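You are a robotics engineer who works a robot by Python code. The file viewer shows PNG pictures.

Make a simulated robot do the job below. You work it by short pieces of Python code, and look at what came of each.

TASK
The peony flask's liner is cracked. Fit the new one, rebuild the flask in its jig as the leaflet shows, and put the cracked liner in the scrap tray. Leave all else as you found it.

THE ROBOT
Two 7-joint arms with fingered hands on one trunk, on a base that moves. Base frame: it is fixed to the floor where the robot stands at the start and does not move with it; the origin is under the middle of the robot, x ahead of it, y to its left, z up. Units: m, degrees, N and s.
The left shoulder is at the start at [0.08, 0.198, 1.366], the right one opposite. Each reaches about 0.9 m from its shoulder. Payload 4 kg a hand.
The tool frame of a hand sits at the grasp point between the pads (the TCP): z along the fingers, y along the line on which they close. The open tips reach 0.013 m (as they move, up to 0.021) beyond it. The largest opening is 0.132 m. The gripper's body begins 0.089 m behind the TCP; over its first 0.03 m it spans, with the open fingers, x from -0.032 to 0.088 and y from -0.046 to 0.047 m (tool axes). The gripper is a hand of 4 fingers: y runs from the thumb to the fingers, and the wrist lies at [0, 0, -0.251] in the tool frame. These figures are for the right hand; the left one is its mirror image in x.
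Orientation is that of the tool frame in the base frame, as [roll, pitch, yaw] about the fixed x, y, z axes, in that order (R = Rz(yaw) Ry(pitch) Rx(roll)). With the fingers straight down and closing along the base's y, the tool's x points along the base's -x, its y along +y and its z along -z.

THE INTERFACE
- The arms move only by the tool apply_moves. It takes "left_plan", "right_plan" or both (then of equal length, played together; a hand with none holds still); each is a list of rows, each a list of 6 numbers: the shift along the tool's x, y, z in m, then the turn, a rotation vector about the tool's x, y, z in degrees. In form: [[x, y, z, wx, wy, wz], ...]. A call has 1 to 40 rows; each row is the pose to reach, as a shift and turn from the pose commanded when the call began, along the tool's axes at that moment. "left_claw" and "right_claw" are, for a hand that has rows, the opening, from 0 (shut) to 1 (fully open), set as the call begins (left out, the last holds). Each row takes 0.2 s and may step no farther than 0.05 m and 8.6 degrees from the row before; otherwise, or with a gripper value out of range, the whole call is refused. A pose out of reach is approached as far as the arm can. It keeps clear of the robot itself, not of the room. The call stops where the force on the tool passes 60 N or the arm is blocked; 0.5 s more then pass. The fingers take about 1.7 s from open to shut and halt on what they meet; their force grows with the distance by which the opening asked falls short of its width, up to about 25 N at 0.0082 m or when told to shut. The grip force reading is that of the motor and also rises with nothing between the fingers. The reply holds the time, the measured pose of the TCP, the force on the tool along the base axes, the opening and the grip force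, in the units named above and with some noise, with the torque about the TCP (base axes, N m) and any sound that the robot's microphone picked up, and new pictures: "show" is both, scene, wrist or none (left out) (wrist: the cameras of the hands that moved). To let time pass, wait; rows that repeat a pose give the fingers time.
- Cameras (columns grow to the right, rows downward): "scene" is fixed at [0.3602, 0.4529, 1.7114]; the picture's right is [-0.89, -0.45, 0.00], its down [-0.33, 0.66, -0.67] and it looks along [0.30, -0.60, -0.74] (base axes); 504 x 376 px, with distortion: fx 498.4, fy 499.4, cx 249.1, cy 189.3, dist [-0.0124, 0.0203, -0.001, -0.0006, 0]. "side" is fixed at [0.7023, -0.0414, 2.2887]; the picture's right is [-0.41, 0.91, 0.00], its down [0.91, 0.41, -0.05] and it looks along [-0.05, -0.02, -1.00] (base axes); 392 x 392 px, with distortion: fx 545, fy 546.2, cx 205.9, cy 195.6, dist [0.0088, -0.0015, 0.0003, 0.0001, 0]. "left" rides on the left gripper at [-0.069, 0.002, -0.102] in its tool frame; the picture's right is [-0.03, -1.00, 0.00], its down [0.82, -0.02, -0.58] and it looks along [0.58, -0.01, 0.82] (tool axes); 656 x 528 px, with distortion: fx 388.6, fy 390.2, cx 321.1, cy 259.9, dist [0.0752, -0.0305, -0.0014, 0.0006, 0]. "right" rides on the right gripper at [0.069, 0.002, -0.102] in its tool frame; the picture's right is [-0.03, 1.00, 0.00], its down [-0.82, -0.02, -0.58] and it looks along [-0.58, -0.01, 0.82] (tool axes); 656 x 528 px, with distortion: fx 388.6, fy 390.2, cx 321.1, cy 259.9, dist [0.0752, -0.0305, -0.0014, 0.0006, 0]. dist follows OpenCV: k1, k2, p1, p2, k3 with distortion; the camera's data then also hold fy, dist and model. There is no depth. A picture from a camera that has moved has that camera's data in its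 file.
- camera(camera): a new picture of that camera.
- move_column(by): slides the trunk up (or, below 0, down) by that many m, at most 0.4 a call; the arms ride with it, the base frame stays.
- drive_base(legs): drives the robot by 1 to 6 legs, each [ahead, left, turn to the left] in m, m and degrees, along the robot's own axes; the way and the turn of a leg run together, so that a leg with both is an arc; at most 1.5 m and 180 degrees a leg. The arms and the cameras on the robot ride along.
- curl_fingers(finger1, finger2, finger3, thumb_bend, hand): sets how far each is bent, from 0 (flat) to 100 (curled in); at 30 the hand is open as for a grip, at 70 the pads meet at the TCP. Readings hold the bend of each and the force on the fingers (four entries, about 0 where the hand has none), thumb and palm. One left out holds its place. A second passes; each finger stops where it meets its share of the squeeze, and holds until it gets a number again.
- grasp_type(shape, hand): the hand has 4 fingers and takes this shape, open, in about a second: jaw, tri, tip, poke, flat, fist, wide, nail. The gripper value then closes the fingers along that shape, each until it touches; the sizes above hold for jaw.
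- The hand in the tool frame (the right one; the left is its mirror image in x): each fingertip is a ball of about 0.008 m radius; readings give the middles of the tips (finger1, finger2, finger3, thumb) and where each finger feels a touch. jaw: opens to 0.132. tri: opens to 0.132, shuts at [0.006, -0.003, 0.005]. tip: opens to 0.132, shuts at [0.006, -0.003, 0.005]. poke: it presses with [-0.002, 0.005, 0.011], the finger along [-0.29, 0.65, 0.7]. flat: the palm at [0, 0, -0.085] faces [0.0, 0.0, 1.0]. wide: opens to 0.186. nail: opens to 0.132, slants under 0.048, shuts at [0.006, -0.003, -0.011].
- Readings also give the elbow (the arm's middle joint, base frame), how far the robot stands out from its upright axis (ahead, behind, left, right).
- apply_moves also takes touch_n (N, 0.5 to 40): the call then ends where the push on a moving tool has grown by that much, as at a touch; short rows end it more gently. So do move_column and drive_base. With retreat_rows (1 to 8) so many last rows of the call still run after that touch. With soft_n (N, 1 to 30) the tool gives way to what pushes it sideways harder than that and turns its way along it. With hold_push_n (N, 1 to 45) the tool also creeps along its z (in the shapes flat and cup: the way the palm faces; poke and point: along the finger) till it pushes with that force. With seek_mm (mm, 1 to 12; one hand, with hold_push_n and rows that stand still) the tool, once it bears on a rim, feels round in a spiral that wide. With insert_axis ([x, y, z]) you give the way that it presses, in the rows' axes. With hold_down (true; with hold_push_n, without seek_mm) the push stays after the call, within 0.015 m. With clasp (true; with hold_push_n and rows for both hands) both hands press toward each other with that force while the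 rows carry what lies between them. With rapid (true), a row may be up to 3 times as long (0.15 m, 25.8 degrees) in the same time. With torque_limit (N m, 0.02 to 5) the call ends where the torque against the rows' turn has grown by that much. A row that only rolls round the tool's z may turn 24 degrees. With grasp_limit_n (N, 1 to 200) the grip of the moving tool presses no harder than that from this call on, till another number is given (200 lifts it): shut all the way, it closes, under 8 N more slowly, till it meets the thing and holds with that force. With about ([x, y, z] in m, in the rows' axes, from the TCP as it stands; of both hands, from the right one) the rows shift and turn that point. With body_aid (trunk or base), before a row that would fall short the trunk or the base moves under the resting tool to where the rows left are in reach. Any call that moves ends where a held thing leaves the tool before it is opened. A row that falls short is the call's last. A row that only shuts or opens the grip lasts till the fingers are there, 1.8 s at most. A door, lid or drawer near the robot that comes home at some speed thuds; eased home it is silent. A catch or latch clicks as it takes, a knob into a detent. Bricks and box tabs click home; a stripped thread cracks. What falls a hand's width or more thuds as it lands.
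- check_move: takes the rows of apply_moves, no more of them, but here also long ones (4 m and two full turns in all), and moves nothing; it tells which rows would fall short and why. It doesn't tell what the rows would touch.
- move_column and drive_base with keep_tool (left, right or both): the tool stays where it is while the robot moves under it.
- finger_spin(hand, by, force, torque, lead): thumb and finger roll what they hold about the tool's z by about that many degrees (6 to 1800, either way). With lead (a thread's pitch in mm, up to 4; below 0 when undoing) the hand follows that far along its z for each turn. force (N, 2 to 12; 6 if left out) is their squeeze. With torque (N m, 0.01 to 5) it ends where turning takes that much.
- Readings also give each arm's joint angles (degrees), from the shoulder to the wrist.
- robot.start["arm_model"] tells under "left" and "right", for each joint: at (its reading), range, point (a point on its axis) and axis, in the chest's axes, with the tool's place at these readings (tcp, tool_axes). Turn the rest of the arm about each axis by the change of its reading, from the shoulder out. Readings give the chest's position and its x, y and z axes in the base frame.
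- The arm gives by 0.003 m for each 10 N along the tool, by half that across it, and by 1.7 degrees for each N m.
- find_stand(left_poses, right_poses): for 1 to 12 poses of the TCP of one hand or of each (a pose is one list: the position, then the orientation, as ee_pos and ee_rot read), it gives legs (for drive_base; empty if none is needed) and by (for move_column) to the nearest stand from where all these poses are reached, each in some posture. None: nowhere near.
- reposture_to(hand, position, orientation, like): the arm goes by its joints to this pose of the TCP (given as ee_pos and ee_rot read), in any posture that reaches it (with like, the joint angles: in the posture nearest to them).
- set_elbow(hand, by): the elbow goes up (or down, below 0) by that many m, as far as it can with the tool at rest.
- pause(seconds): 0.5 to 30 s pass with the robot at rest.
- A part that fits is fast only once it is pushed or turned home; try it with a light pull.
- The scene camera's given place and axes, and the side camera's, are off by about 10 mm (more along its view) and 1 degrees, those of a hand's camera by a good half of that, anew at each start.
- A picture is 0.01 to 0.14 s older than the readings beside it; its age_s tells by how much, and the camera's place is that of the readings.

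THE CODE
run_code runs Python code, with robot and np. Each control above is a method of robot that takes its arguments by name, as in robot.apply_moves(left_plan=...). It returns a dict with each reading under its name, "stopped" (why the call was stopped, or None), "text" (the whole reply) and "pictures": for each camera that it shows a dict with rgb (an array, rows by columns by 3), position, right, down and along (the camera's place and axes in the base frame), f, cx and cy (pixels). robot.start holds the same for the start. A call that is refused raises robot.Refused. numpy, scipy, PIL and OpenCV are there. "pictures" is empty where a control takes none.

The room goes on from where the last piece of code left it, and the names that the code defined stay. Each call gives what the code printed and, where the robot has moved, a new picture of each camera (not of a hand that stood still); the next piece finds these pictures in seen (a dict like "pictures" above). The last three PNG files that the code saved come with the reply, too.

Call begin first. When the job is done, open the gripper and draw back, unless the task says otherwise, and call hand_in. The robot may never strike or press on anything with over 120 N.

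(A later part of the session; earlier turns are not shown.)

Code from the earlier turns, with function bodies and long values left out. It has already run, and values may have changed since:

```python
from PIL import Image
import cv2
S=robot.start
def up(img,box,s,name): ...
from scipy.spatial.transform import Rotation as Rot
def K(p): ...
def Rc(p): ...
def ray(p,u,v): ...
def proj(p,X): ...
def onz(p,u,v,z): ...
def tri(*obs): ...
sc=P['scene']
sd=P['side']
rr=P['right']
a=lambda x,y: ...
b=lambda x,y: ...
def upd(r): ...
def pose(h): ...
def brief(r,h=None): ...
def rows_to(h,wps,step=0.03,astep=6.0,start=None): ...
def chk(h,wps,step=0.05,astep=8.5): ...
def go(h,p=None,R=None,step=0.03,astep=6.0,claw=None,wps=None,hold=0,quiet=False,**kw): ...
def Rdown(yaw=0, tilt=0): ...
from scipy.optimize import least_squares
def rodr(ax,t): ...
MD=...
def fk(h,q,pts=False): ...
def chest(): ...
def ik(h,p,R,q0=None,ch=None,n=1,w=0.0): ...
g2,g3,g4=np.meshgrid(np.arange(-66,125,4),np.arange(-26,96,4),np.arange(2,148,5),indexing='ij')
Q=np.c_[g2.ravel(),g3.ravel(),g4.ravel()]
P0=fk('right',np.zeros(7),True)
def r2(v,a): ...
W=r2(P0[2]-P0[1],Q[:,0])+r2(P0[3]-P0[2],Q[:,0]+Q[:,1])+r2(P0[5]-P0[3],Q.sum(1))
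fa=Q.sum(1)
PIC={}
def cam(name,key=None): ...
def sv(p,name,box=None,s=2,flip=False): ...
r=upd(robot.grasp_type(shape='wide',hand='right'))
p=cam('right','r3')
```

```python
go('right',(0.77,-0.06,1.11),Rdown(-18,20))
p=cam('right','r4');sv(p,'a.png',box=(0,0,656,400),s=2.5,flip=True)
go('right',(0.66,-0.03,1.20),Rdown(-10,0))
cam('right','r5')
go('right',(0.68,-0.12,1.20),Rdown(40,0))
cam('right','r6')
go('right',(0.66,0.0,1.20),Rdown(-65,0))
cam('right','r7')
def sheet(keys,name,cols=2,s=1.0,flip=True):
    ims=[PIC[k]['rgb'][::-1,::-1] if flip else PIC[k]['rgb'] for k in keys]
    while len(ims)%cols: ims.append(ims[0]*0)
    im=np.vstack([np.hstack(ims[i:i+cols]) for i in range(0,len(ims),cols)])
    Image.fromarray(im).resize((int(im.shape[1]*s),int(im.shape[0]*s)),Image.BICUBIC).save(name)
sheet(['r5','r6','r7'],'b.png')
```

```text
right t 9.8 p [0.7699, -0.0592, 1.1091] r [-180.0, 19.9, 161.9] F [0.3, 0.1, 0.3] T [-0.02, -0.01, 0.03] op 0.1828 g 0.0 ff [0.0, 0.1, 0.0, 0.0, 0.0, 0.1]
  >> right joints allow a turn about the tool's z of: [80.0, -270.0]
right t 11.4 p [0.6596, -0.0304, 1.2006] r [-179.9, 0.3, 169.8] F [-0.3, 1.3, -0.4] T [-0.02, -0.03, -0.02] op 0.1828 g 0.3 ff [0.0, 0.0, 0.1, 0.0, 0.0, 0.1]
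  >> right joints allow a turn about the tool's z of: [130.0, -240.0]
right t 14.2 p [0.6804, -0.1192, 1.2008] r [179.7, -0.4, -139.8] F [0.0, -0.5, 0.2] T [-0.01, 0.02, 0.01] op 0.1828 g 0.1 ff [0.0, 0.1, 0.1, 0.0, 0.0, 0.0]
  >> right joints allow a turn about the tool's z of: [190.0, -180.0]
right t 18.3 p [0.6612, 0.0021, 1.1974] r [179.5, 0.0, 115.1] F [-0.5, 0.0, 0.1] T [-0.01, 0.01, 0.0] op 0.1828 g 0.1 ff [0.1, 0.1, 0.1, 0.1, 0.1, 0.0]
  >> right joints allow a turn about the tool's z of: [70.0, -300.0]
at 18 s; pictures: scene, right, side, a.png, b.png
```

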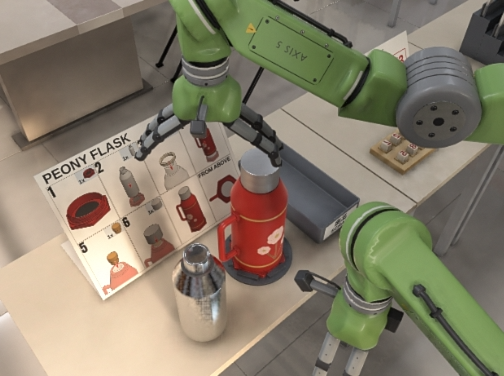

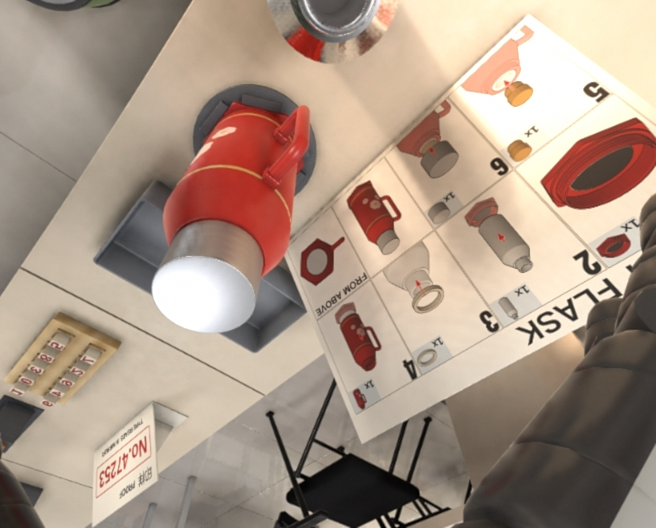

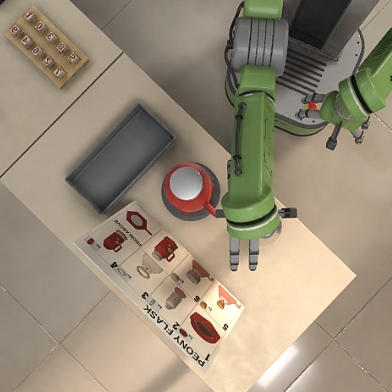

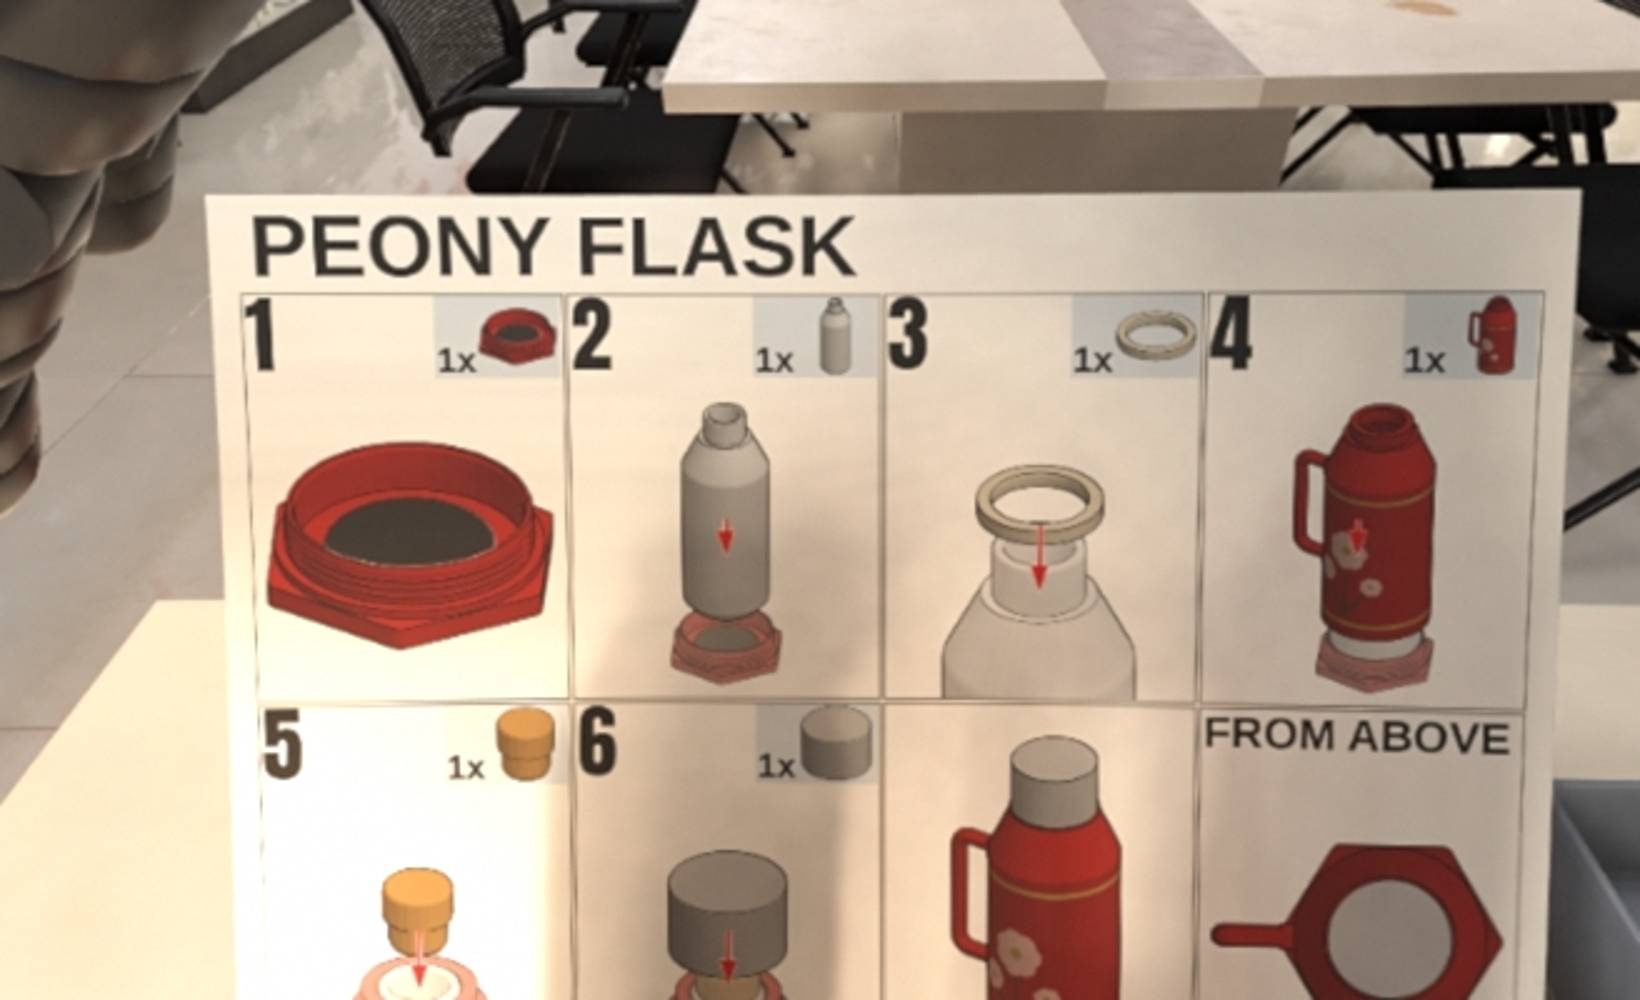

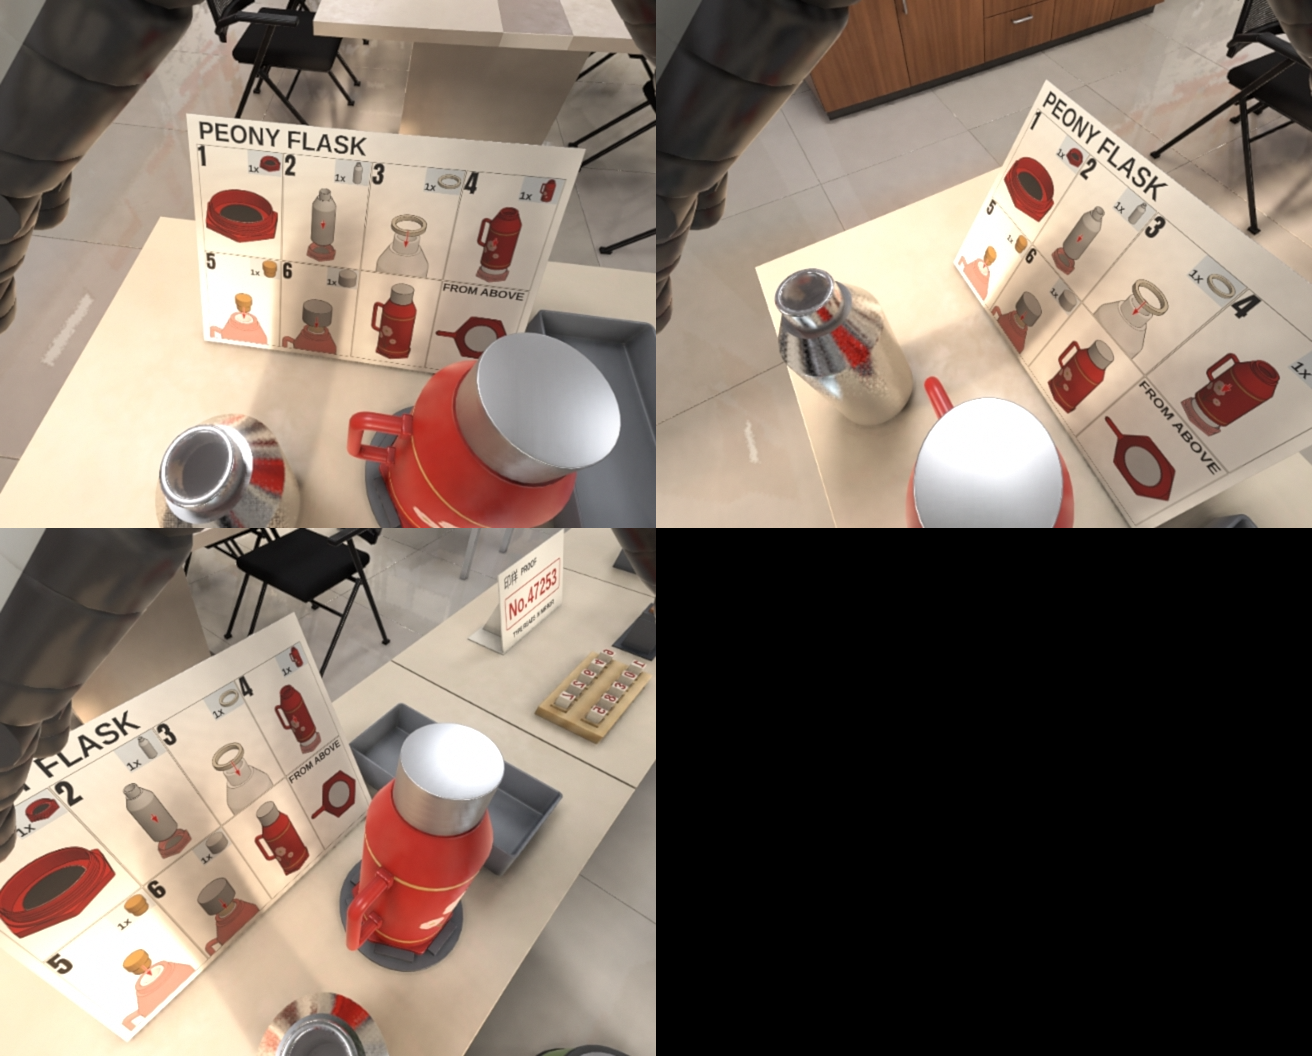

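```python
Rz=lambda a_:Rot.from_euler('z',a_,degrees=True)
w1=((0.70,0.04,1.20),Rdown(5,45)*Rz(-90))
chk('right',[((0.68,0.0,1.22),Rdown(-18,30)),w1])
w2=((0.70,-0.03,1.20),Rdown(-15,68)*Rz(-175))
chk('right',[((0.68,0.0,1.22),Rdown(-18,30)),w1,w2])
```

```text
every row is in reach
right fingertips at the last pose, as now bent (base frame): [[0.621, 0.013, 1.138], [0.618, 0.048, 1.138], [0.761, 0.061, 1.281], [0.762, 0.025, 1.282]]
right hand would fall short: row 24, 25, 26, 27, 28, 29, 30 (row 24: joint 7 at its end (1 is at the shoulder); short by 0.002 m and 122.0 degrees; another posture of the arm reaches the last pose; with body_aid the robot looks for a place from which the rows are in reach)
right fingertips at the last pose, as now bent (base frame): [[0.665, -0.129, 1.215], [0.653, -0.123, 1.181], [0.712, 0.07, 1.197], [0.722, 0.063, 1.231]]
at 18 s; pictures: scene, side
```

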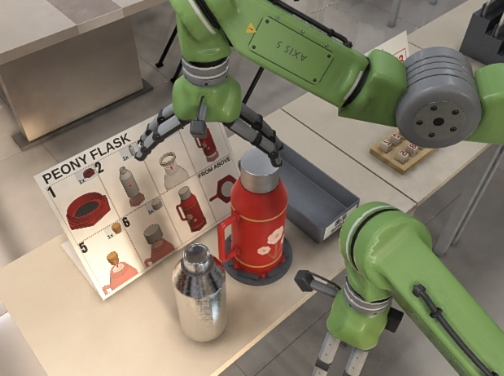

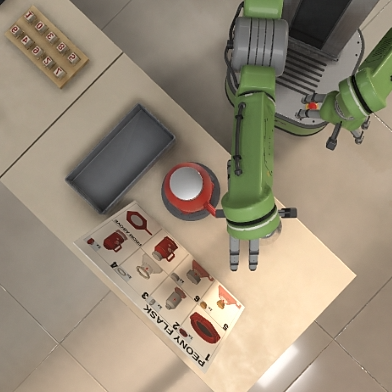

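```python
def safe_go(h,wps,**kw):
    r=robot.check_move(**{h+'_plan':rows_to(h,wps,0.05,8.5)})
    if not r['text'].startswith('every row'):
        print('NOT DONE:',r['text']);return None
    return go(h,wps=wps,**kw)
if safe_go('right',[((0.68,-0.03,1.24),Rdown(-25,30)),((0.68,-0.12,1.25),Rdown(-40,40)*Rz(-90))],astep=7): cam('right','r8')
if safe_go('right',[((0.70,-0.08,1.23),Rdown(-20,65)*Rz(-150))]): cam('right','r9')
sheet([k for k in ('r8','r9') if k in PIC],'b.png',flip=False)
```

```text
right t 22.9 p [0.6788, -0.1219, 1.2508] r [-140.2, -0.2, -129.8] F [0.1, 0.5, 0.0] T [-0.02, 0.0, 0.01] op 0.1828 g 0.1 ff [0.0, 0.0, 0.0, 0.1, 0.0, 0.0]
  >> right joints allow a turn about the tool's z of: [190.0, -190.0]
right t 26.3 p [0.7003, -0.0804, 1.2305] r [-132.9, -52.1, -74.4] F [-0.6, -0.2, -1.0] T [-0.02, 0.01, 0.0] op 0.1828 g 0.1 ff [0.1, 0.0, 0.1, 0.0, 0.0, 0.0]
  >> right joints allow a turn about the tool's z of: [220.0, -140.0]
at 26 s; pictures: scene, right, side, b.png
```

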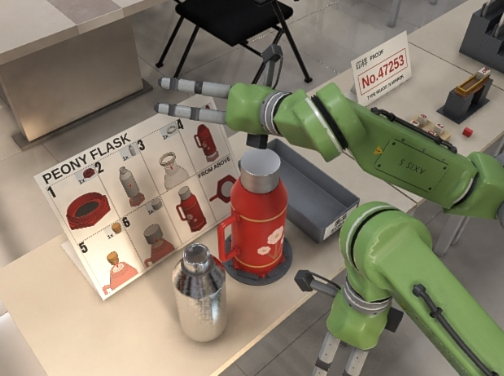

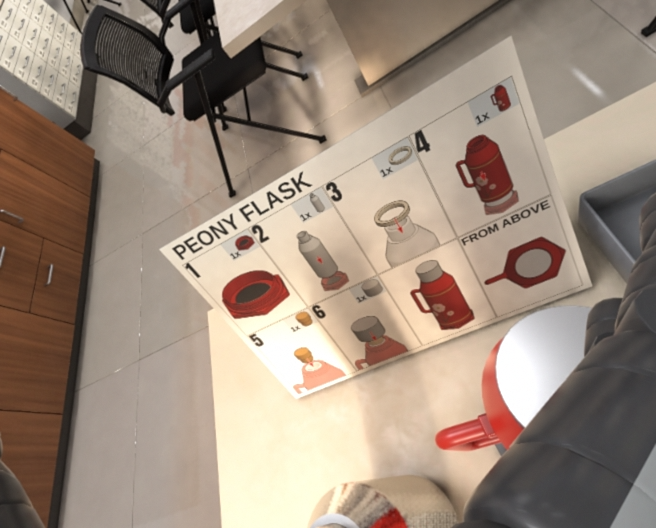

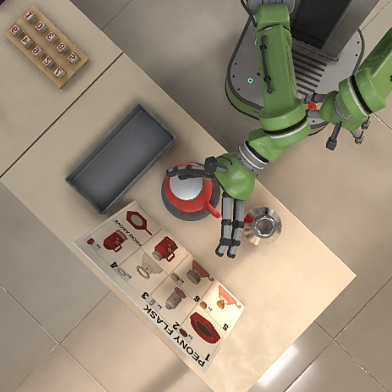

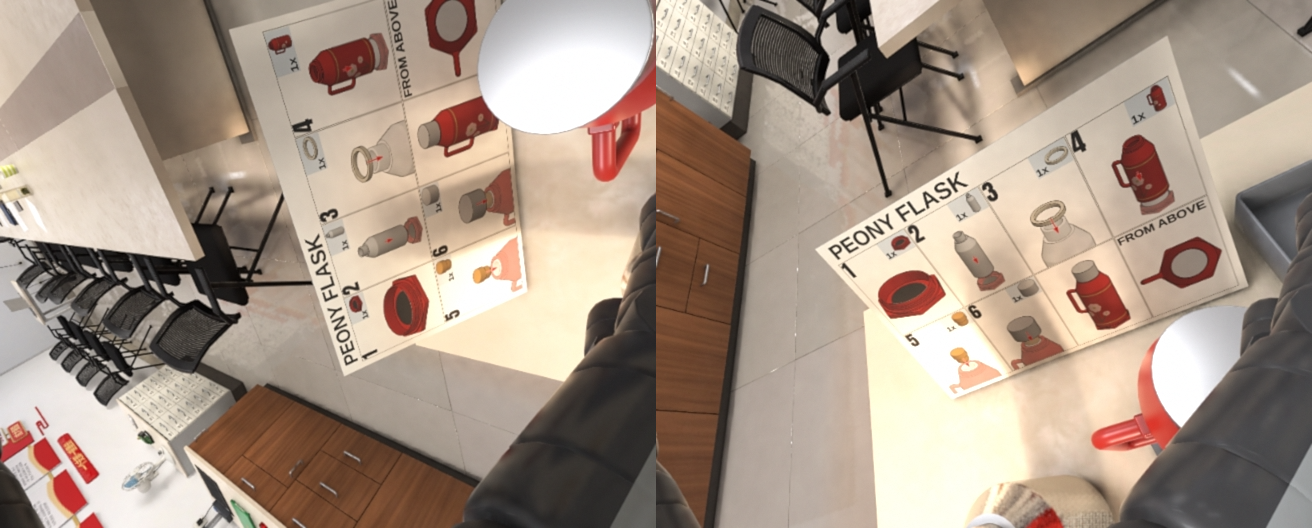

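```python
fl=lambda x,y:(655-(x/2-.25),527-(y/2-.25))   # from flipped 2x picture
fl1=lambda x,y:(655-x,527-y)
TL=tri((PIC['r3'],*fl(256,299)),(PIC['r9'],160,248),(PIC['r8'],343,375),(PIC['r2'],*fl(345,447)))
TR=tri((PIC['r3'],*fl(1110,298)),(PIC['r9'],512,36),(PIC['r8'],229,29),(PIC['r7'],365,442))
BL=tri((PIC['r3'],*fl(339,806)),(PIC['r9'],298,399),(PIC['r8'],527,292),(PIC['r7'],528,15))
print(TL,TR,BL)
O=TL[0];ex=TR[0]-O;Wd=np.linalg.norm(ex);ex/=Wd;ey=BL[0]-O;ey-=ex*(ey@ex);Hd=np.linalg.norm(ey);ey/=Hd
print(Wd,Hd)
res=0.0006
gx,gy=np.meshgrid(np.arange(0,Wd,res),np.arange(0,Hd,res))
G=O+gx[...,None]*ex+gy[...,None]*ey
def rect(p):
    uv=proj(p,G.reshape(-1,3)).reshape(G.shape[:2]+(2,)).astype(np.float32)
    return cv2.remap(cv2.cvtColor(p['rgb'],cv2.COLOR_RGB2GRAY),uv[...,0],uv[...,1],cv2.INTER_CUBIC)
PIC['sc']=sc;PIC['sd']=sd
ref=rect(PIC['r9'])
fp=cv2.goodFeaturesToTrack(cv2.GaussianBlur(ref,(0,0),2),120,0.03,22,blockSize=15)[:,0].astype(int)
def match(p,sr=28,hw=20,thr=0.85):
    im=rect(p).astype(np.float32);out={}
    im=cv2.copyMakeBorder(im,60,60,60,60,cv2.BORDER_CONSTANT);rf=cv2.GaussianBlur(ref,(0,0),1).astype(np.float32)
    for i,(x,y) in enumerate(fp):
        if x<hw or y<hw or x>=ref.shape[1]-hw or y>=ref.shape[0]-hw: continue
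        c=cv2.matchTemplate(im[y+60-hw-sr:y+61+hw+sr,x+60-hw-sr:x+61+hw+sr],rf[y-hw:y+hw+1,x-hw:x+hw+1],cv2.TM_CCOEFF_NORMED)
        j,k=np.unravel_index(c.argmax(),c.shape)
        if c[j,k]<thr or min(j,k)==0 or max(j,k)==2*sr: continue
        dx=k-sr+.5*(c[j,k-1]-c[j,k+1])/(c[j,k-1]-2*c[j,k]+c[j,k+1]);dy=j-sr+.5*(c[j-1,k]-c[j+1,k])/(c[j-1,k]-2*c[j,k]+c[j+1,k])
        out[i]=proj(p,O+(x+dx)*res*ex+(y+dy)*res*ey)[0]
    return out
keys=['r1','r2','r3','r4','r5','r6','r7','r8','r9']
MT={k:match(PIC[k]) for k in keys}
for k in ('sc','sd'): MT[k]=match(PIC[k],sr=38,thr=0.8)
print({k:len(v) for k,v in MT.items()})
def corr(p,x):
    q=dict(p);R=Rc(p);q['position']=np.array(p['position'])+R@x[:3];R=R@Rot.from_rotvec(x[3:6]).as_matrix()
    q['right'],q['down'],q['along']=R.T;return q
ids=sorted(set(i for k in keys for i in MT[k]));ix={i:n for n,i in enumerate(ids)}
def unpack(x):
    pl=x[6:9];uv=x[9:9+2*len(ids)].reshape(-1,2);nz=np.cross(ex,ey)
    X=O+uv[:,:1]*ex+uv[:,1:]*ey+(pl[0]+pl[1]*uv[:,:1]+pl[2]*uv[:,1:])*nz
    return X,x[9+2*len(ids):].reshape(-1,6)
def f(x):
    X,per=unpack(x);r=[]
    for n,k in enumerate(keys):
        if not MT[k]: continue
        I=list(MT[k]);r.append(((proj(corr(PIC[k],x[:6]+per[n]),X[[ix[i] for i in I]])-np.array([MT[k][i] for i in I]))/0.4).ravel())
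    r.append((per/np.array([.0005]*3+[.0012]*3)).ravel());r.append(x[:6]/np.array([.005]*3+[.01]*3))
    return np.concatenate(r)
x0=np.r_[np.zeros(9),(fp[ids]*res).ravel(),np.zeros(6*len(keys))]
sol=least_squares(f,x0,loss='soft_l1',x_scale=0.001,max_nfev=30)
XL,per=unpack(sol.x);HE={'right':sol.x[:6]}
print('he',sol.x[:3],np.degrees(sol.x[3:6]),'plane',sol.x[6:9],'res',np.median(abs(sol.fun))*.4)
print('sd',np.sqrt(np.diag(np.linalg.inv(sol.jac.T@sol.jac)))[:6]);print(per*1000)
```

```text
(array([1.0269, 0.0736, 1.0415]), array([0.0089, 0.013 , 0.0052, 0.0056])) (array([ 0.8599, -0.312 ,  1.0566]), array([0.0077, 0.0104, 0.009 , 0.0076])) (array([0.8609, 0.1172, 0.8077]), array([0.0084, 0.0091, 0.0097, 0.0098]))
0.4205155493858891 0.28946267513388857
{'r1': 2, 'r2': 4, 'r3': 14, 'r4': 20, 'r5': 19, 'r6': 3, 'r7': 46, 'r8': 35, 'r9': 94, 'sc': 59, 'sd': 69}
he [ 0.0107  0.0008 -0.0026] [-0.1964 -0.3292  0.8275] plane [-0.0273  0.0507  0.0808] res 0.10959293271231729
sd [0.0012 0.001  0.0026 0.0018 0.0019 0.0036]
[[ -0.1527   0.2026  -0.2388  -8.7136   0.2302   0.7522]
 [ -0.5378  -0.1607  -0.0336   0.3091 -12.7972   0.0504]
 [  0.142    0.4298   3.5221  -0.9056   0.8634   0.6085]
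 [  0.0474   0.1482  -1.5696  -0.024   -0.8969  -3.5653]
 [  0.276    0.4337   2.5013  -1.4909   0.9869  -0.5933]
 [  0.1703  -0.5294  -0.0076  16.2015   0.3436  -0.1527]
 [ -0.2329   0.1397   1.3524   0.4067  -0.5385   0.7641]
 [  1.2351   0.2531   0.9247  -2.3282   3.2278   0.3417]
 [  1.4557  -0.5937  -0.354    0.8677  -0.0305  -0.3109]]
at 26 s; pictures: none, as the robot has not moved
```

```python
man={'TL':[('r3',*fl(256,299)),('r9',160,248),('r8',343,375),('r2',*fl(345,447)),('r5',*fl1(187,114)),('r6',*fl1(1046-656,80))],
'TR':[('r3',*fl(1110,298)),('r9',512,36),('r8',229,29),('r7',365,442),('r5',*fl1(584,148)),('r2',*fl(848,480))],
'BL':[('r3',*fl(339,806)),('r9',298,399),('r8',527,292),('r7',528,15),('r5',*fl1(202,345)),('r6',*fl1(953-656,266)),('r2',*fl(275,812))],
'BR':[('r9',592,286),('r2',*fl(790,955)),('r0',292,385),('r1',296,346)]}
def f0(x):
    return np.concatenate([tri(*[(corr(PIC[k],x),u,v) for k,u,v in o])[1]*1000 for o in man.values()]+[x/np.array([.005]*3+[.01]*3)])
s0=least_squares(f0,np.zeros(6),loss='soft_l1',x_scale=.001);x_=s0.x;print(x_[:3],np.degrees(x_[3:]),s0.fun.round(1))
def calib(x_):
    global O,ex,ey,G,ref,fp,MT,ids,ix,XL,sol
    T={n:tri(*[(corr(PIC[k],x_),u,v) for k,u,v in o])[0] for n,o in man.items()}
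    O=T['TL'];ex=T['TR']-O;Wd=np.linalg.norm(ex);ex/=Wd;ey=T['BL']-O;ey-=ex*(ey@ex);Hd=np.linalg.norm(ey);ey/=Hd
    print(T,Wd,Hd)
    gx,gy=np.meshgrid(np.arange(0,Wd,res),np.arange(0,Hd,res));G=O+gx[...,None]*ex+gy[...,None]*ey
    ref=rect(corr(PIC['r9'],x_))
    fp=cv2.goodFeaturesToTrack(cv2.GaussianBlur(ref,(0,0),2),120,0.03,22,blockSize=15)[:,0].astype(int)
    MT={k:match(corr(PIC[k],x_),sr=15) for k in keys}
    for k in ('sc','sd'): MT[k]=match(PIC[k],sr=38,thr=0.8)
    print({k:len(v) for k,v in MT.items()})
    ids=sorted(set(i for k in keys for i in MT[k]));ix={i:n for n,i in enumerate(ids)}
    x0=np.r_[x_,np.zeros(3),(fp[ids]*res).ravel(),np.zeros(6*len(keys))]
    sol=least_squares(f,x0,loss='soft_l1',x_scale=0.001,max_nfev=30)
    XL,per=unpack(sol.x);HE['right']=sol.x[:6]
    print('he',sol.x[:3],np.degrees(sol.x[3:6]),'plane',sol.x[6:9],'res',np.median(abs(sol.fun))*.4)
    print('sd',np.sqrt(np.diag(np.linalg.inv(sol.jac.T@sol.jac)))[:6]);print(per*1000)
calib(x_)
```

```text
[ 0.0058 -0.0018 -0.0017] [-0.3097  0.5258 -0.099 ] [ 0.2  0.7  0.9  0.7  0.9  0.6  3.3  1.6  1.7  5.6  3.8 11.8  1.2  1.6  2.7  1.6  6.1  3.1  2.1  0.7  3.3  0.3  2.6  1.2 -0.4 -0.3 -0.5  0.9 -0.2]
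{'TL': array([1.0124, 0.0752, 1.046 ]), 'TR': array([ 0.8657, -0.3151,  1.0525]), 'BL': array([0.8704, 0.1289, 0.7808]), 'BR': array([ 0.7251, -0.2672,  0.7888])} 0.4170639745698713 0.30554583048977735
{'r1': 17, 'r2': 65, 'r3': 94, 'r4': 80, 'r5': 92, 'r6': 91, 'r7': 87, 'r8': 86, 'r9': 94, 'sc': 91, 'sd': 64}
he [ 0.0121 -0.0021  0.0001] [-0.2782 -0.0267  0.2535] plane [ 0.      0.0089 -0.003 ] res 0.04430650894590826
sd [0.0004 0.0004 0.001  0.0008 0.0009 0.0017]
[[-0.1136 -0.2276 -0.0532  0.0167  0.8171  0.4519]
 [ 0.8101 -0.0844  0.609   0.8857  0.5404 -1.3281]
 [ 0.0958  0.3787  0.4691 -0.6347 -0.1174  0.5527]
 [ 0.4018 -0.4666 -0.1166  1.8782  0.5691  0.515 ]
 [-0.1258  0.3981 -0.4384 -1.2072 -1.6715 -1.2566]
 [-0.1924  0.3077  0.0452 -0.2334 -0.2839 -0.3154]
 [-0.4226 -0.2864  0.6455  0.3453 -0.7086  1.4262]
 [-0.3145 -0.0494 -0.7511 -0.3224  0.1168 -0.3756]
 [ 0.2378  0.0345 -0.297  -0.1848  0.1747  0.1652]]
at 26 s; pictures: none, as the robot has not moved
```

```python
def C(k):
    p=PIC[k] if isinstance(k,str) else k
    nm={498.4:'scene',545.0:'side'}.get(p['f'],p.get('hand','right'))
    return corr(p,HE.get(nm,np.zeros(6)))
def circ(c,r,n=90,R=None):
    t=np.linspace(0,2*np.pi,n);v=np.c_[r*np.cos(t),r*np.sin(t),0*t]
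    return np.array(c)+(v if R is None else R.apply(v))
def overlay(p,curves,name=None,box=None,s=2,flip=False,pts=()):
    box=box or (0,0,p['rgb'].shape[1],p['rgb'].shape[0]);box=[int(v) for v in box]
    im=cv2.resize(p['rgb'][box[1]:box[3],box[0]:box[2]],None,fx=s,fy=s,interpolation=cv2.INTER_CUBIC)
    for c in curves:
        uv=(proj(p,c)-box[:2]+.5)*s-.5
        for u,v in uv:
            if abs(u)<1e4 and abs(v)<1e4: cv2.circle(im,(int(round(u)),int(round(v))),1,(0,255,0),-1)
    for u,v in pts: cv2.circle(im,(int(round((u-box[0]+.5)*s-.5)),int(round((v-box[1]+.5)*s-.5))),1,(0,0,255),-1)
    if flip: im=im[::-1,::-1]
    if name: Image.fromarray(np.ascontiguousarray(im)).save(name)
    return im
p0=np.array(S['right_ee_pos']);R0=Rot.from_euler('xyz',S['right_ee_rot'],degrees=True)
cv=[]
pc=C('r0')
for t in S['right_fingertips']:
    X=p0+R0.apply(t);d=X-pc['position']
    cv.append(circ(X,.008,30,Rot.align_vectors([d],[[0,0,1]])[0]))
overlay(pc,cv,'a.png',s=1.5)
for k,nm in (('sc','scene'),('sd','side')):
    I=[i for i in MT[k] if i in ix]
    def g(x): return np.r_[((proj(corr(PIC[k],x),XL[[ix[i] for i in I]])-np.array([MT[k][i] for i in I]))/.3).ravel(),x/np.array([.01]*3+[.017]*3)]
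    s_=least_squares(g,np.zeros(6),loss='soft_l1',x_scale=.001);HE[nm]=s_.x;print(nm,s_.x[:3],np.degrees(s_.x[3:]),np.median(abs(s_.fun))*.3)
a=lambda x,y:(C('sc'),20+x/4-.375,70+y/4-.375)
b=lambda x,y:(C('sd'),50+x/4-.375,90+y/4-.375)
print('cup top',tri(a(962,370),b(545,373)))
print('liner top',tri(a(706,738),b(857,545)))
print('jig',tri(a(945,735),b(563,405)))
print('tray far right',tri(a(1025,275),b(63,357),(C('r0'),125,441),(C('r1'),146,396)))
print('table corner',tri((C('r3'),*fl(219,538)),(C('r4'),655-158/2.5,399-600/2.5),(C('r5'),*fl1(161,217)),(C('r9'),208,311)))
```

```text
scene [-0.0031 -0.0058 -0.0154] [ 0.1038 -0.2786 -1.5343] 0.06188440096201475
side [-0.0049  0.0026  0.0007] [ 0.04   -0.4615  0.6244] 0.046307846519113134
cup top (array([ 0.642 , -0.1332,  1.078 ]), array([0.0001, 0.0001]))
liner top (array([0.6585, 0.0683, 1.0262]), array([0.0001, 0.0001]))
jig (array([ 0.6423, -0.1339,  0.7847]), array([0.0006, 0.0006]))
tray far right (array([ 0.7486, -0.4516,  0.839 ]), array([0.0012, 0.0015, 0.002 , 0.0011]))
table corner (array([1.1437, 0.2045, 0.7724]), array([0.0013, 0.0022, 0.0016, 0.0002]))
at 26 s; pictures: a.png
```

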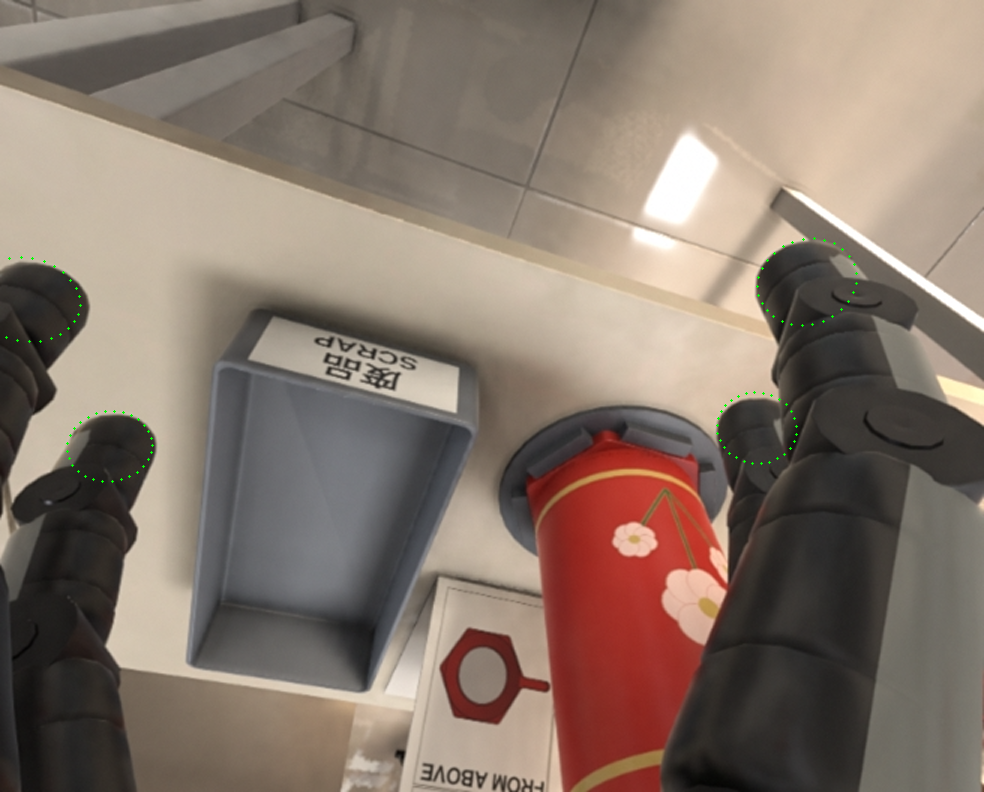

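```python
F=np.array([0.642,-0.1335]);L=np.array([0.6585,0.0683])
def rz_sil(p,u,v,c):
    o,d=ray(p,u,v);t=-((o[:2]-c)@d[:2])/(d[:2]@d[:2]);X=o+t*d;return round(np.linalg.norm(X[:2]-c),4),round(X[2],4)
def hit_cyl(p,u,v,c,r):
    o,d=ray(p,u,v);A=d[:2]@d[:2];B=2*(o[:2]-c)@d[:2];Cc=(o[:2]-c)@(o[:2]-c)-r*r;t=(-B-np.sqrt(B*B-4*A*Cc))/2/A;return o+t*d
p=C('r2')
for xy in [(438,700),(449,760),(624,690),(626,740),(672,830),(676,1000),(415,860),(440,1040)]: print('fl',xy,rz_sil(p,*fl(*xy),F))
for xy in [(5,790),(136,735),(295,1030),(235,830)]: print('li',xy,rz_sil(p,*fl(*xy),L))
prof=[(0.0345,1.078),(0.0345,1.035),(0.056,0.995),(0.056,0.965),(0.056,0.82),(0.082,0.785)]
lp=[(0.0225,1.026),(0.028,1.005),(0.047,0.96),(0.047,0.785)]
cv=[circ([*F,z],r_) for r_,z in prof]+[circ([*L,z],r_) for r_,z in lp]
overlay(C('r2'),cv,'a.png',box=(256,0,656,250),s=3.5,flip=True)
overlay(C('r7'),cv,'b.png',box=(120,0,420,350),s=3.5,flip=True)
overlay(C('sc'),cv,'c.png',box=(150,130,330,360),s=5)
```

```text
fl (438, 700) (np.float64(0.0365), np.float64(1.0638))
fl (449, 760) (np.float64(0.0359), np.float64(1.0337))
fl (624, 690) (np.float64(0.0386), np.float64(1.0554))
fl (626, 740) (np.float64(0.0385), np.float64(1.0294))
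fl (672, 830) (np.float64(0.0576), np.float64(0.9807))
fl (676, 1000) (np.float64(0.058), np.float64(0.8691))
fl (415, 860) (np.float64(0.0554), np.float64(0.9907))
fl (440, 1040) (np.float64(0.0587), np.float64(0.8811))
li (5, 790) (np.float64(0.0252), np.float64(1.02))
li (136, 735) (np.float64(0.0212), np.float64(1.0211))
li (295, 1030) (np.float64(0.0458), np.float64(0.7975))
li (235, 830) (np.float64(0.0457), np.float64(0.9498))
at 26 s; pictures: a.png, b.png, c.png
```

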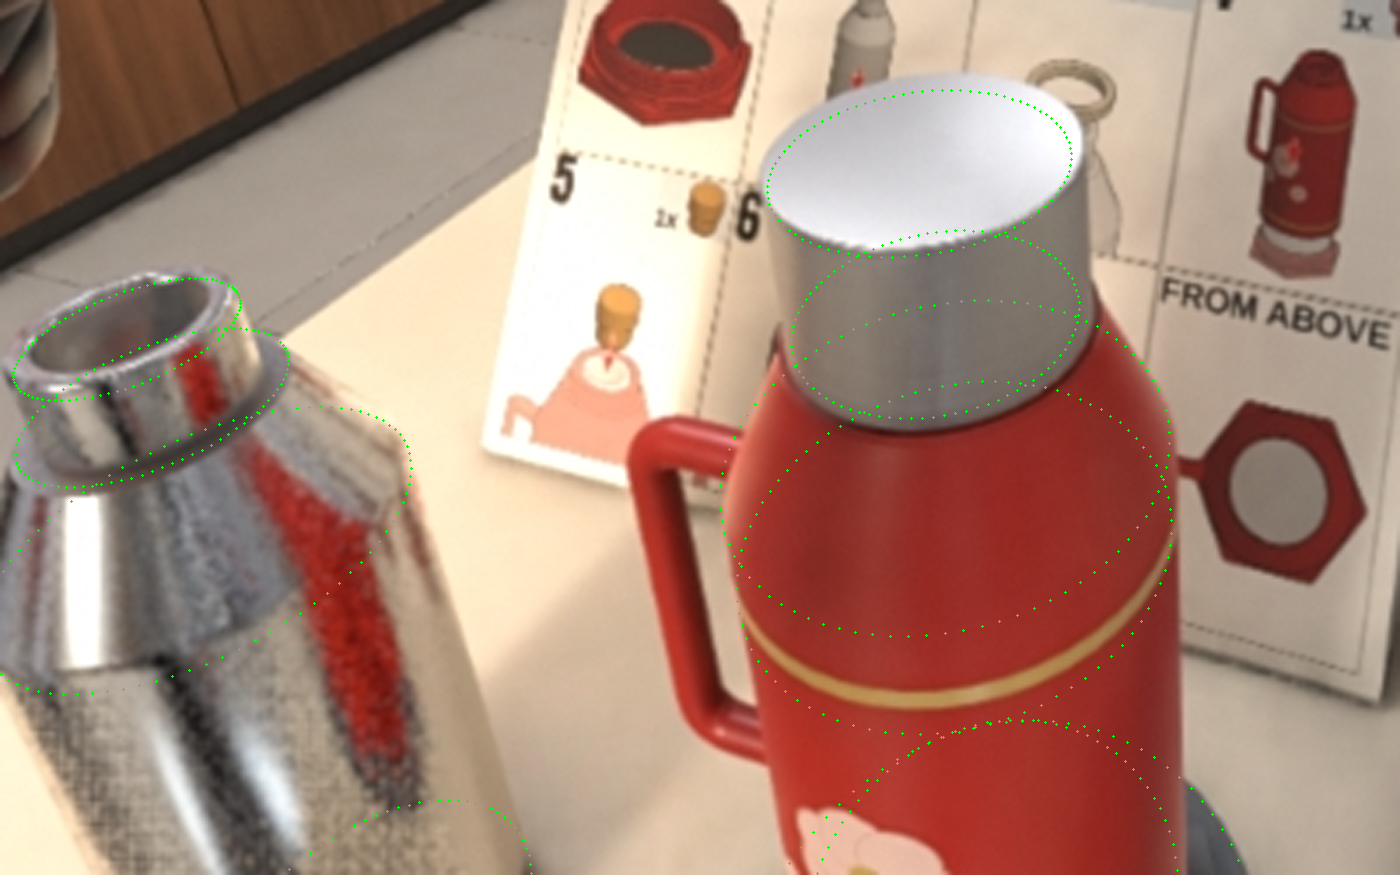

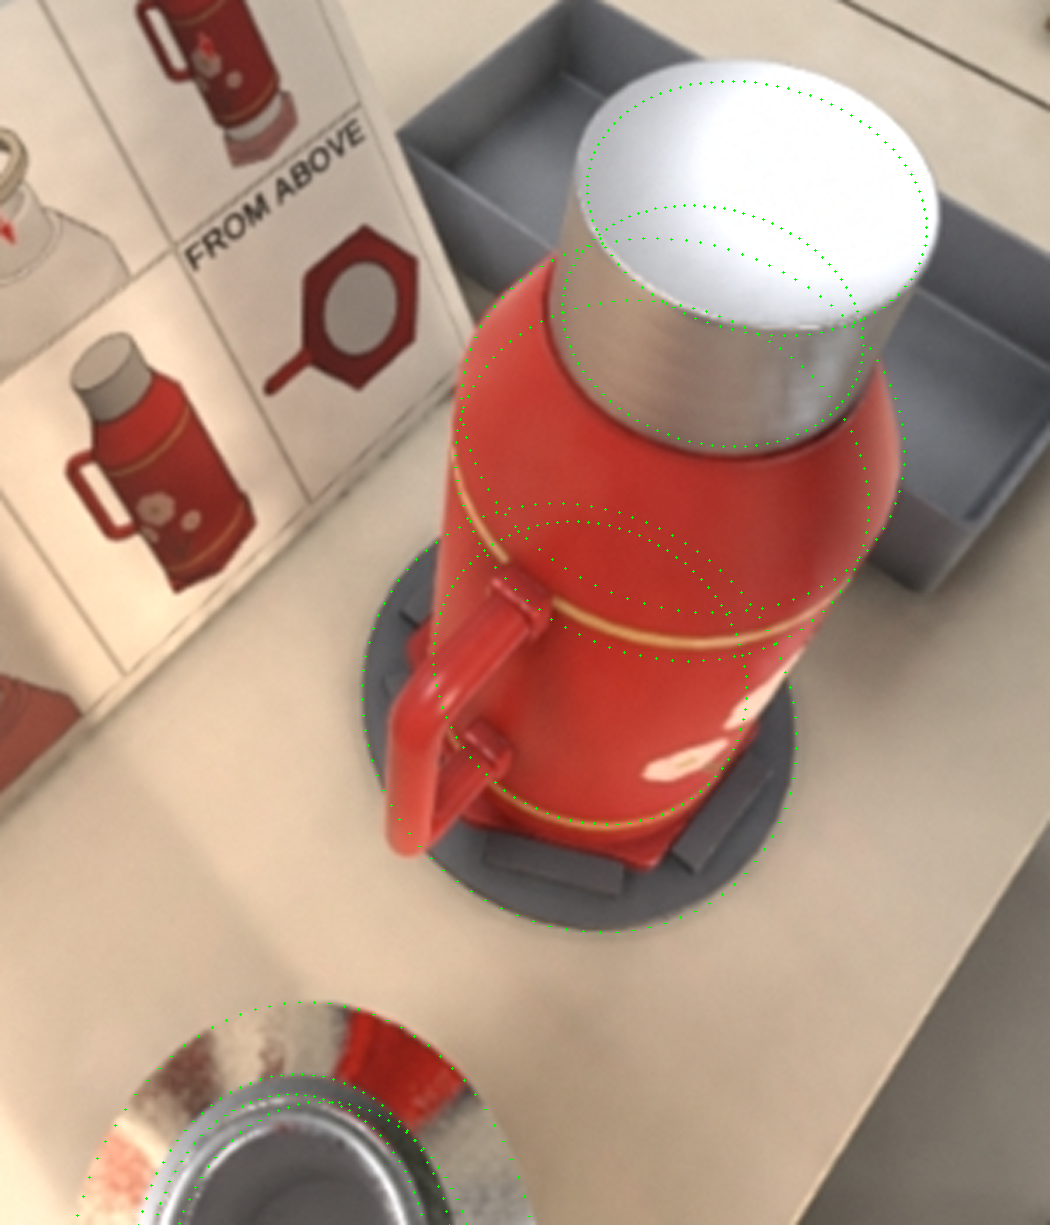

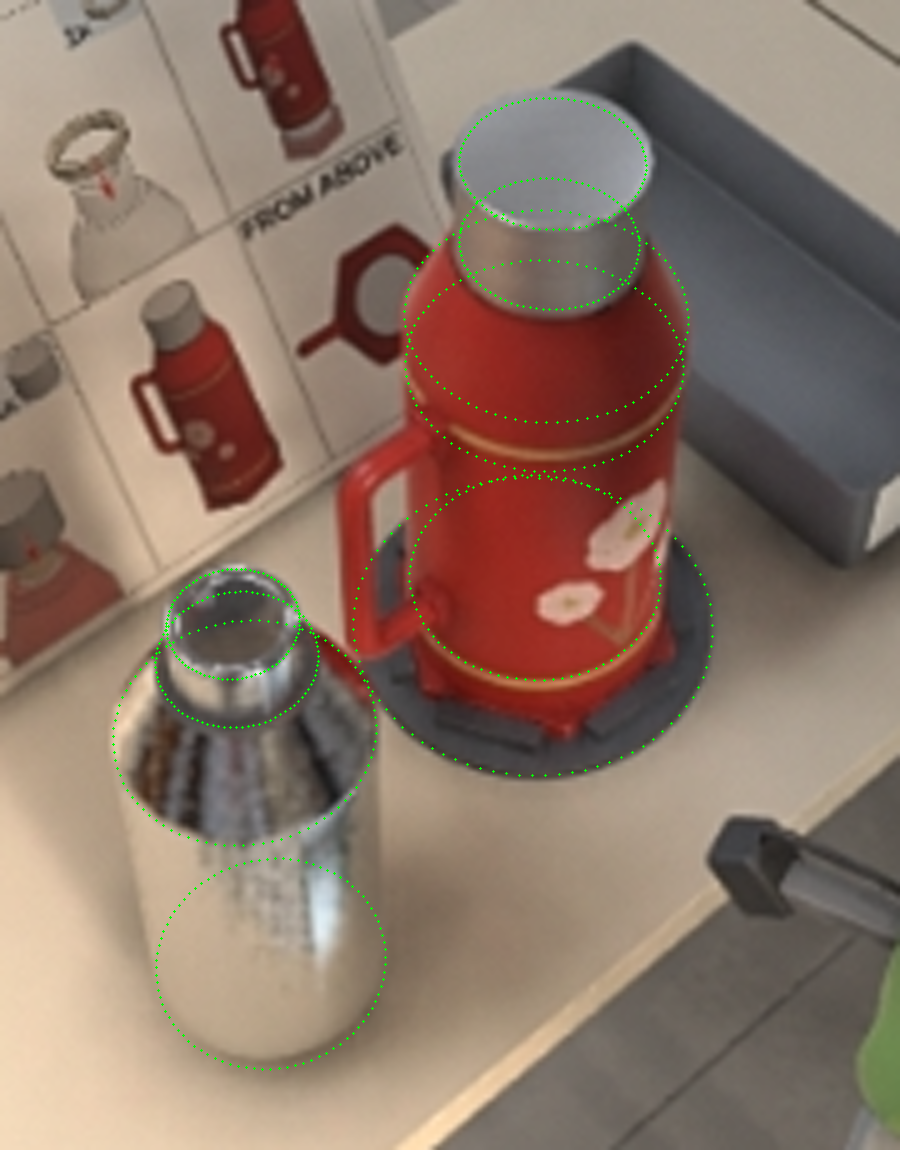

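```python
HE0=dict(HE)
XLd={i:XL[ix[i]] for i in ids}
safe_go('right',[((0.66,-0.10,1.24),Rdown(-20,45)*Rz(-60)),((0.62,-0.12,1.20),Rdown(-10,5))],astep=7)
r=upd(robot.grasp_type(shape='jaw',hand='right'))
r=upd(robot.drive_base(legs=[[0.015,0,-12]]));brief(r);print(r['robot x, y, heading'],r['chest position'])
def shoulder(h):
    c,Cm=chest();return c+Cm@MD[h]['pt'][1]
for h in ('left','right'): print(h,shoulder(h),np.linalg.norm(shoulder(h)[:2]-F))
safe_go('right',[((0.60,-0.10,1.19),Rdown(-10,0))])
cam('right','r10')
def leafcheck(k):
    p=C(k);m_=match(p,sr=15);I=[i for i in m_ if i in XLd]
    d=np.array([m_[i] for i in I])-proj(p,[XLd[i] for i in I]);print(k,len(I),'px offset',np.median(d,0),d.std(0));return m_
_=leafcheck('r10');_=leafcheck('r5')
```

```text
right t 31.6 p [0.6221, -0.1219, 1.2008] r [179.8, 5.2, 169.8] F [0.2, -0.4, -0.1] T [0.01, -0.02, 0.01] op 0.1828 g 0.0 ff [0.0, 0.0, 0.1, 0.1, 0.0, 0.0]
  >> right joints allow a turn about the tool's z of: [130.0, -230.0]
left t 34.3 p [0.402, 0.0316, 1.0464] r [179.8, -0.2, 168.2] F [0.9, 0.3, 0.1] T [0.02, -0.01, -0.02] op 0.132 g 0.0 ff [0.0, 0.0, 0.1, 0.0, 0.0, 0.0]
right t 34.3 p [0.5979, -0.2466, 1.2005] r [179.7, 5.0, 158.2] F [0.1, -0.5, 0.0] T [0.02, 0.01, -0.01] op 0.1324 g 0.1 ff [0.0, 0.0, 0.1, 0.0, 0.0, 0.1]
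[0.0122, -0.0021, -11.8] [0.0177, -0.003, 1.4323]
left [0.1351 0.1745 1.4324] 0.5930903346780942
right [ 0.054  -0.2122  1.4323] 0.593222345679924
right t 35.8 p [0.6004, -0.0974, 1.1927] r [179.8, 0.0, 170.1] F [0.3, 0.2, -0.2] T [-0.04, -0.02, -0.01] op 0.1324 g 0.1 ff [0.1, 0.0, 0.0, 0.0, 0.0, 0.0]
  >> right joints allow a turn about the tool's z of: [130.0, -230.0]
r10 78 px offset [ 0.2416 -0.2022] [0.5915 0.3058]
r5 92 px offset [ 0.7897 -0.8699] [0.1987 0.1793]
at 36 s; pictures: scene, right, left, side
```

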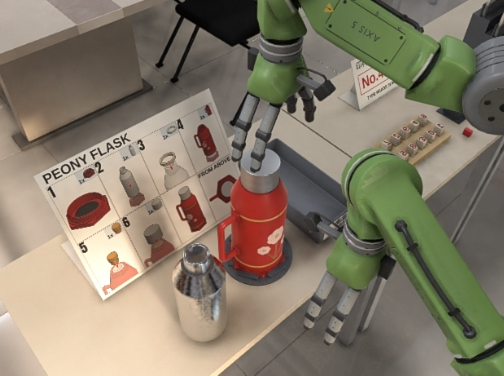

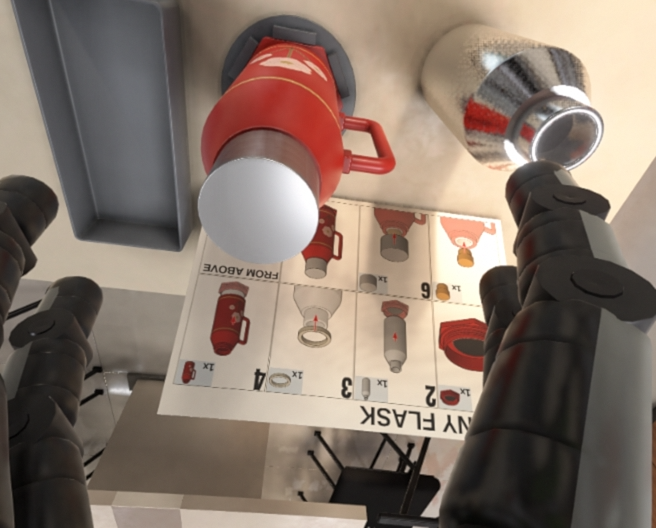

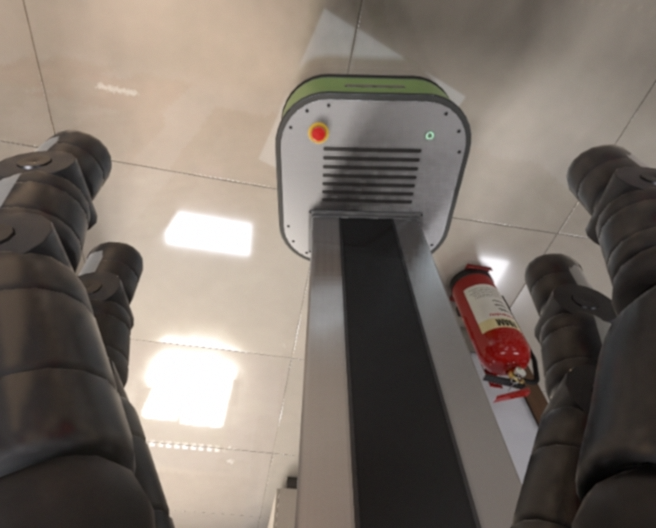

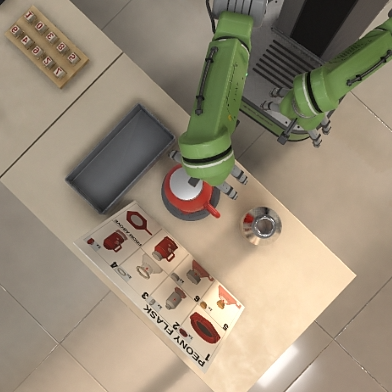

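```python
from scipy.ndimage import map_coordinates,gaussian_filter
def edges(p,X,Xo,w,thr=6):
    uv=proj(p,X);t=np.gradient(uv,axis=0);t/=np.linalg.norm(t,axis=1,keepdims=True)+1e-9;n=np.c_[t[:,1],-t[:,0]]
    im=gaussian_filter(p['rgb'].astype(float),(.7,.7,0));s=np.arange(-w,w+.01,.25);out=[]
    H,W_=im.shape[:2]
    for i in range(len(X)):
        q=uv[i]+s[:,None]*n[i]
        if q.min()<2 or q[:,0].max()>W_-3 or q[:,1].max()>H-3: continue
        v=np.stack([map_coordinates(im[...,c],[q[:,1],q[:,0]],order=1) for c in range(3)],1)
        g=np.linalg.norm(v[4:]-v[:-4],axis=1);g=gaussian_filter(g,1.5);j=g.argmax()
        if g[j]<thr or j==0 or j==len(g)-1: continue
        out.append((i,q[j+2],n[i]))
    return out
def fitc(ps,c,r,free=(0,1,2,3),ws=(5,3,2),side=None,n=120,thr=6,verbose=True):
    ps=[C(p) if isinstance(p,str) else p for p in ps];x=np.r_[c,r].astype(float);free=list(free)
    for w in ws:
        E=[]
        for p in ps:
            X=circ(x[:3],x[3],n);e=edges(p,X,None,w,thr)
            if side:
                d=p['position'][:2]-x[:2];d/=np.linalg.norm(d)
                e=[q for q in e if side[0]<=(X[q[0],:2]-x[:2])@d/x[3]<=side[1]]
            if e: E.append((p,np.array([q[0] for q in e]),np.array([q[1] for q in e]),np.array([q[2] for q in e])))
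        def f_(y):
            z=x.copy();z[free]=y;X=circ(z[:3],z[3],n)
            return np.concatenate([((proj(p,X[I])-U)*N).sum(1) for p,I,U,N in E])
        s=least_squares(f_,x[free],loss='cauchy',f_scale=.5,x_scale=.001);x[free]=s.x
    if verbose: print('fit',x,'n',len(s.fun),'med',np.median(abs(s.fun)).round(2))
    return x
cup=fitc(['r2','r5','r6','r7','r8','r10','sc','sd'],[*F,1.08],.037)
for k in ['r2','r5','r7','r10','sc','sd']: fitc([k],cup[:3],cup[3],free=(0,1))
jig=fitc(['r0','r1','r7','r10','sc','sd'],[*F,.785],.082)
lin=fitc(['r2','r5','r6','r10','sc','sd'],[*L,1.005],.028,ws=(3,2),side=(0,1))
lin=fitc(['r2','r5','r6','r10','sc','sd'],[*L,0.962],.046,ws=(3,2))
safe_go('right',[((0.52,-0.40,1.12),Rdown(-20,0))])
cam('right','r11')
```

```text
fit [ 0.6423 -0.1335  1.081   0.0366] n 663 med 0.29
fit [ 0.6432 -0.1341  1.081   0.0366] n 118 med 0.25
fit [ 0.642  -0.1325  1.081   0.0366] n 116 med 0.26
fit [ 0.6431 -0.1346  1.081   0.0366] n 119 med 0.25
fit [ 0.6422 -0.1335  1.081   0.0366] n 112 med 0.25
fit [ 0.6419 -0.1328  1.081   0.0366] n 118 med 0.26
fit [ 0.6423 -0.1332  1.081   0.0366] n 120 med 0.25
fit [ 0.6426 -0.1344  0.781   0.0822] n 484 med 0.31
fit [0.6581 0.0676 1.0026 0.0273] n 232 med 0.34
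fit [0.658  0.0689 0.9635 0.0463] n 398 med 0.39
right t 39.2 p [0.5188, -0.402, 1.1194] r [-179.8, 0.0, 159.8] F [0.1, -1.0, -0.3] T [-0.01, 0.0, -0.01] op 0.1324 g 0.1 ff [0.0, 0.1, 0.0, 0.0, 0.0, 0.0]
  >> right joints allow a turn about the tool's z of: [150.0, -210.0]
at 39 s; pictures: scene, right, side
```

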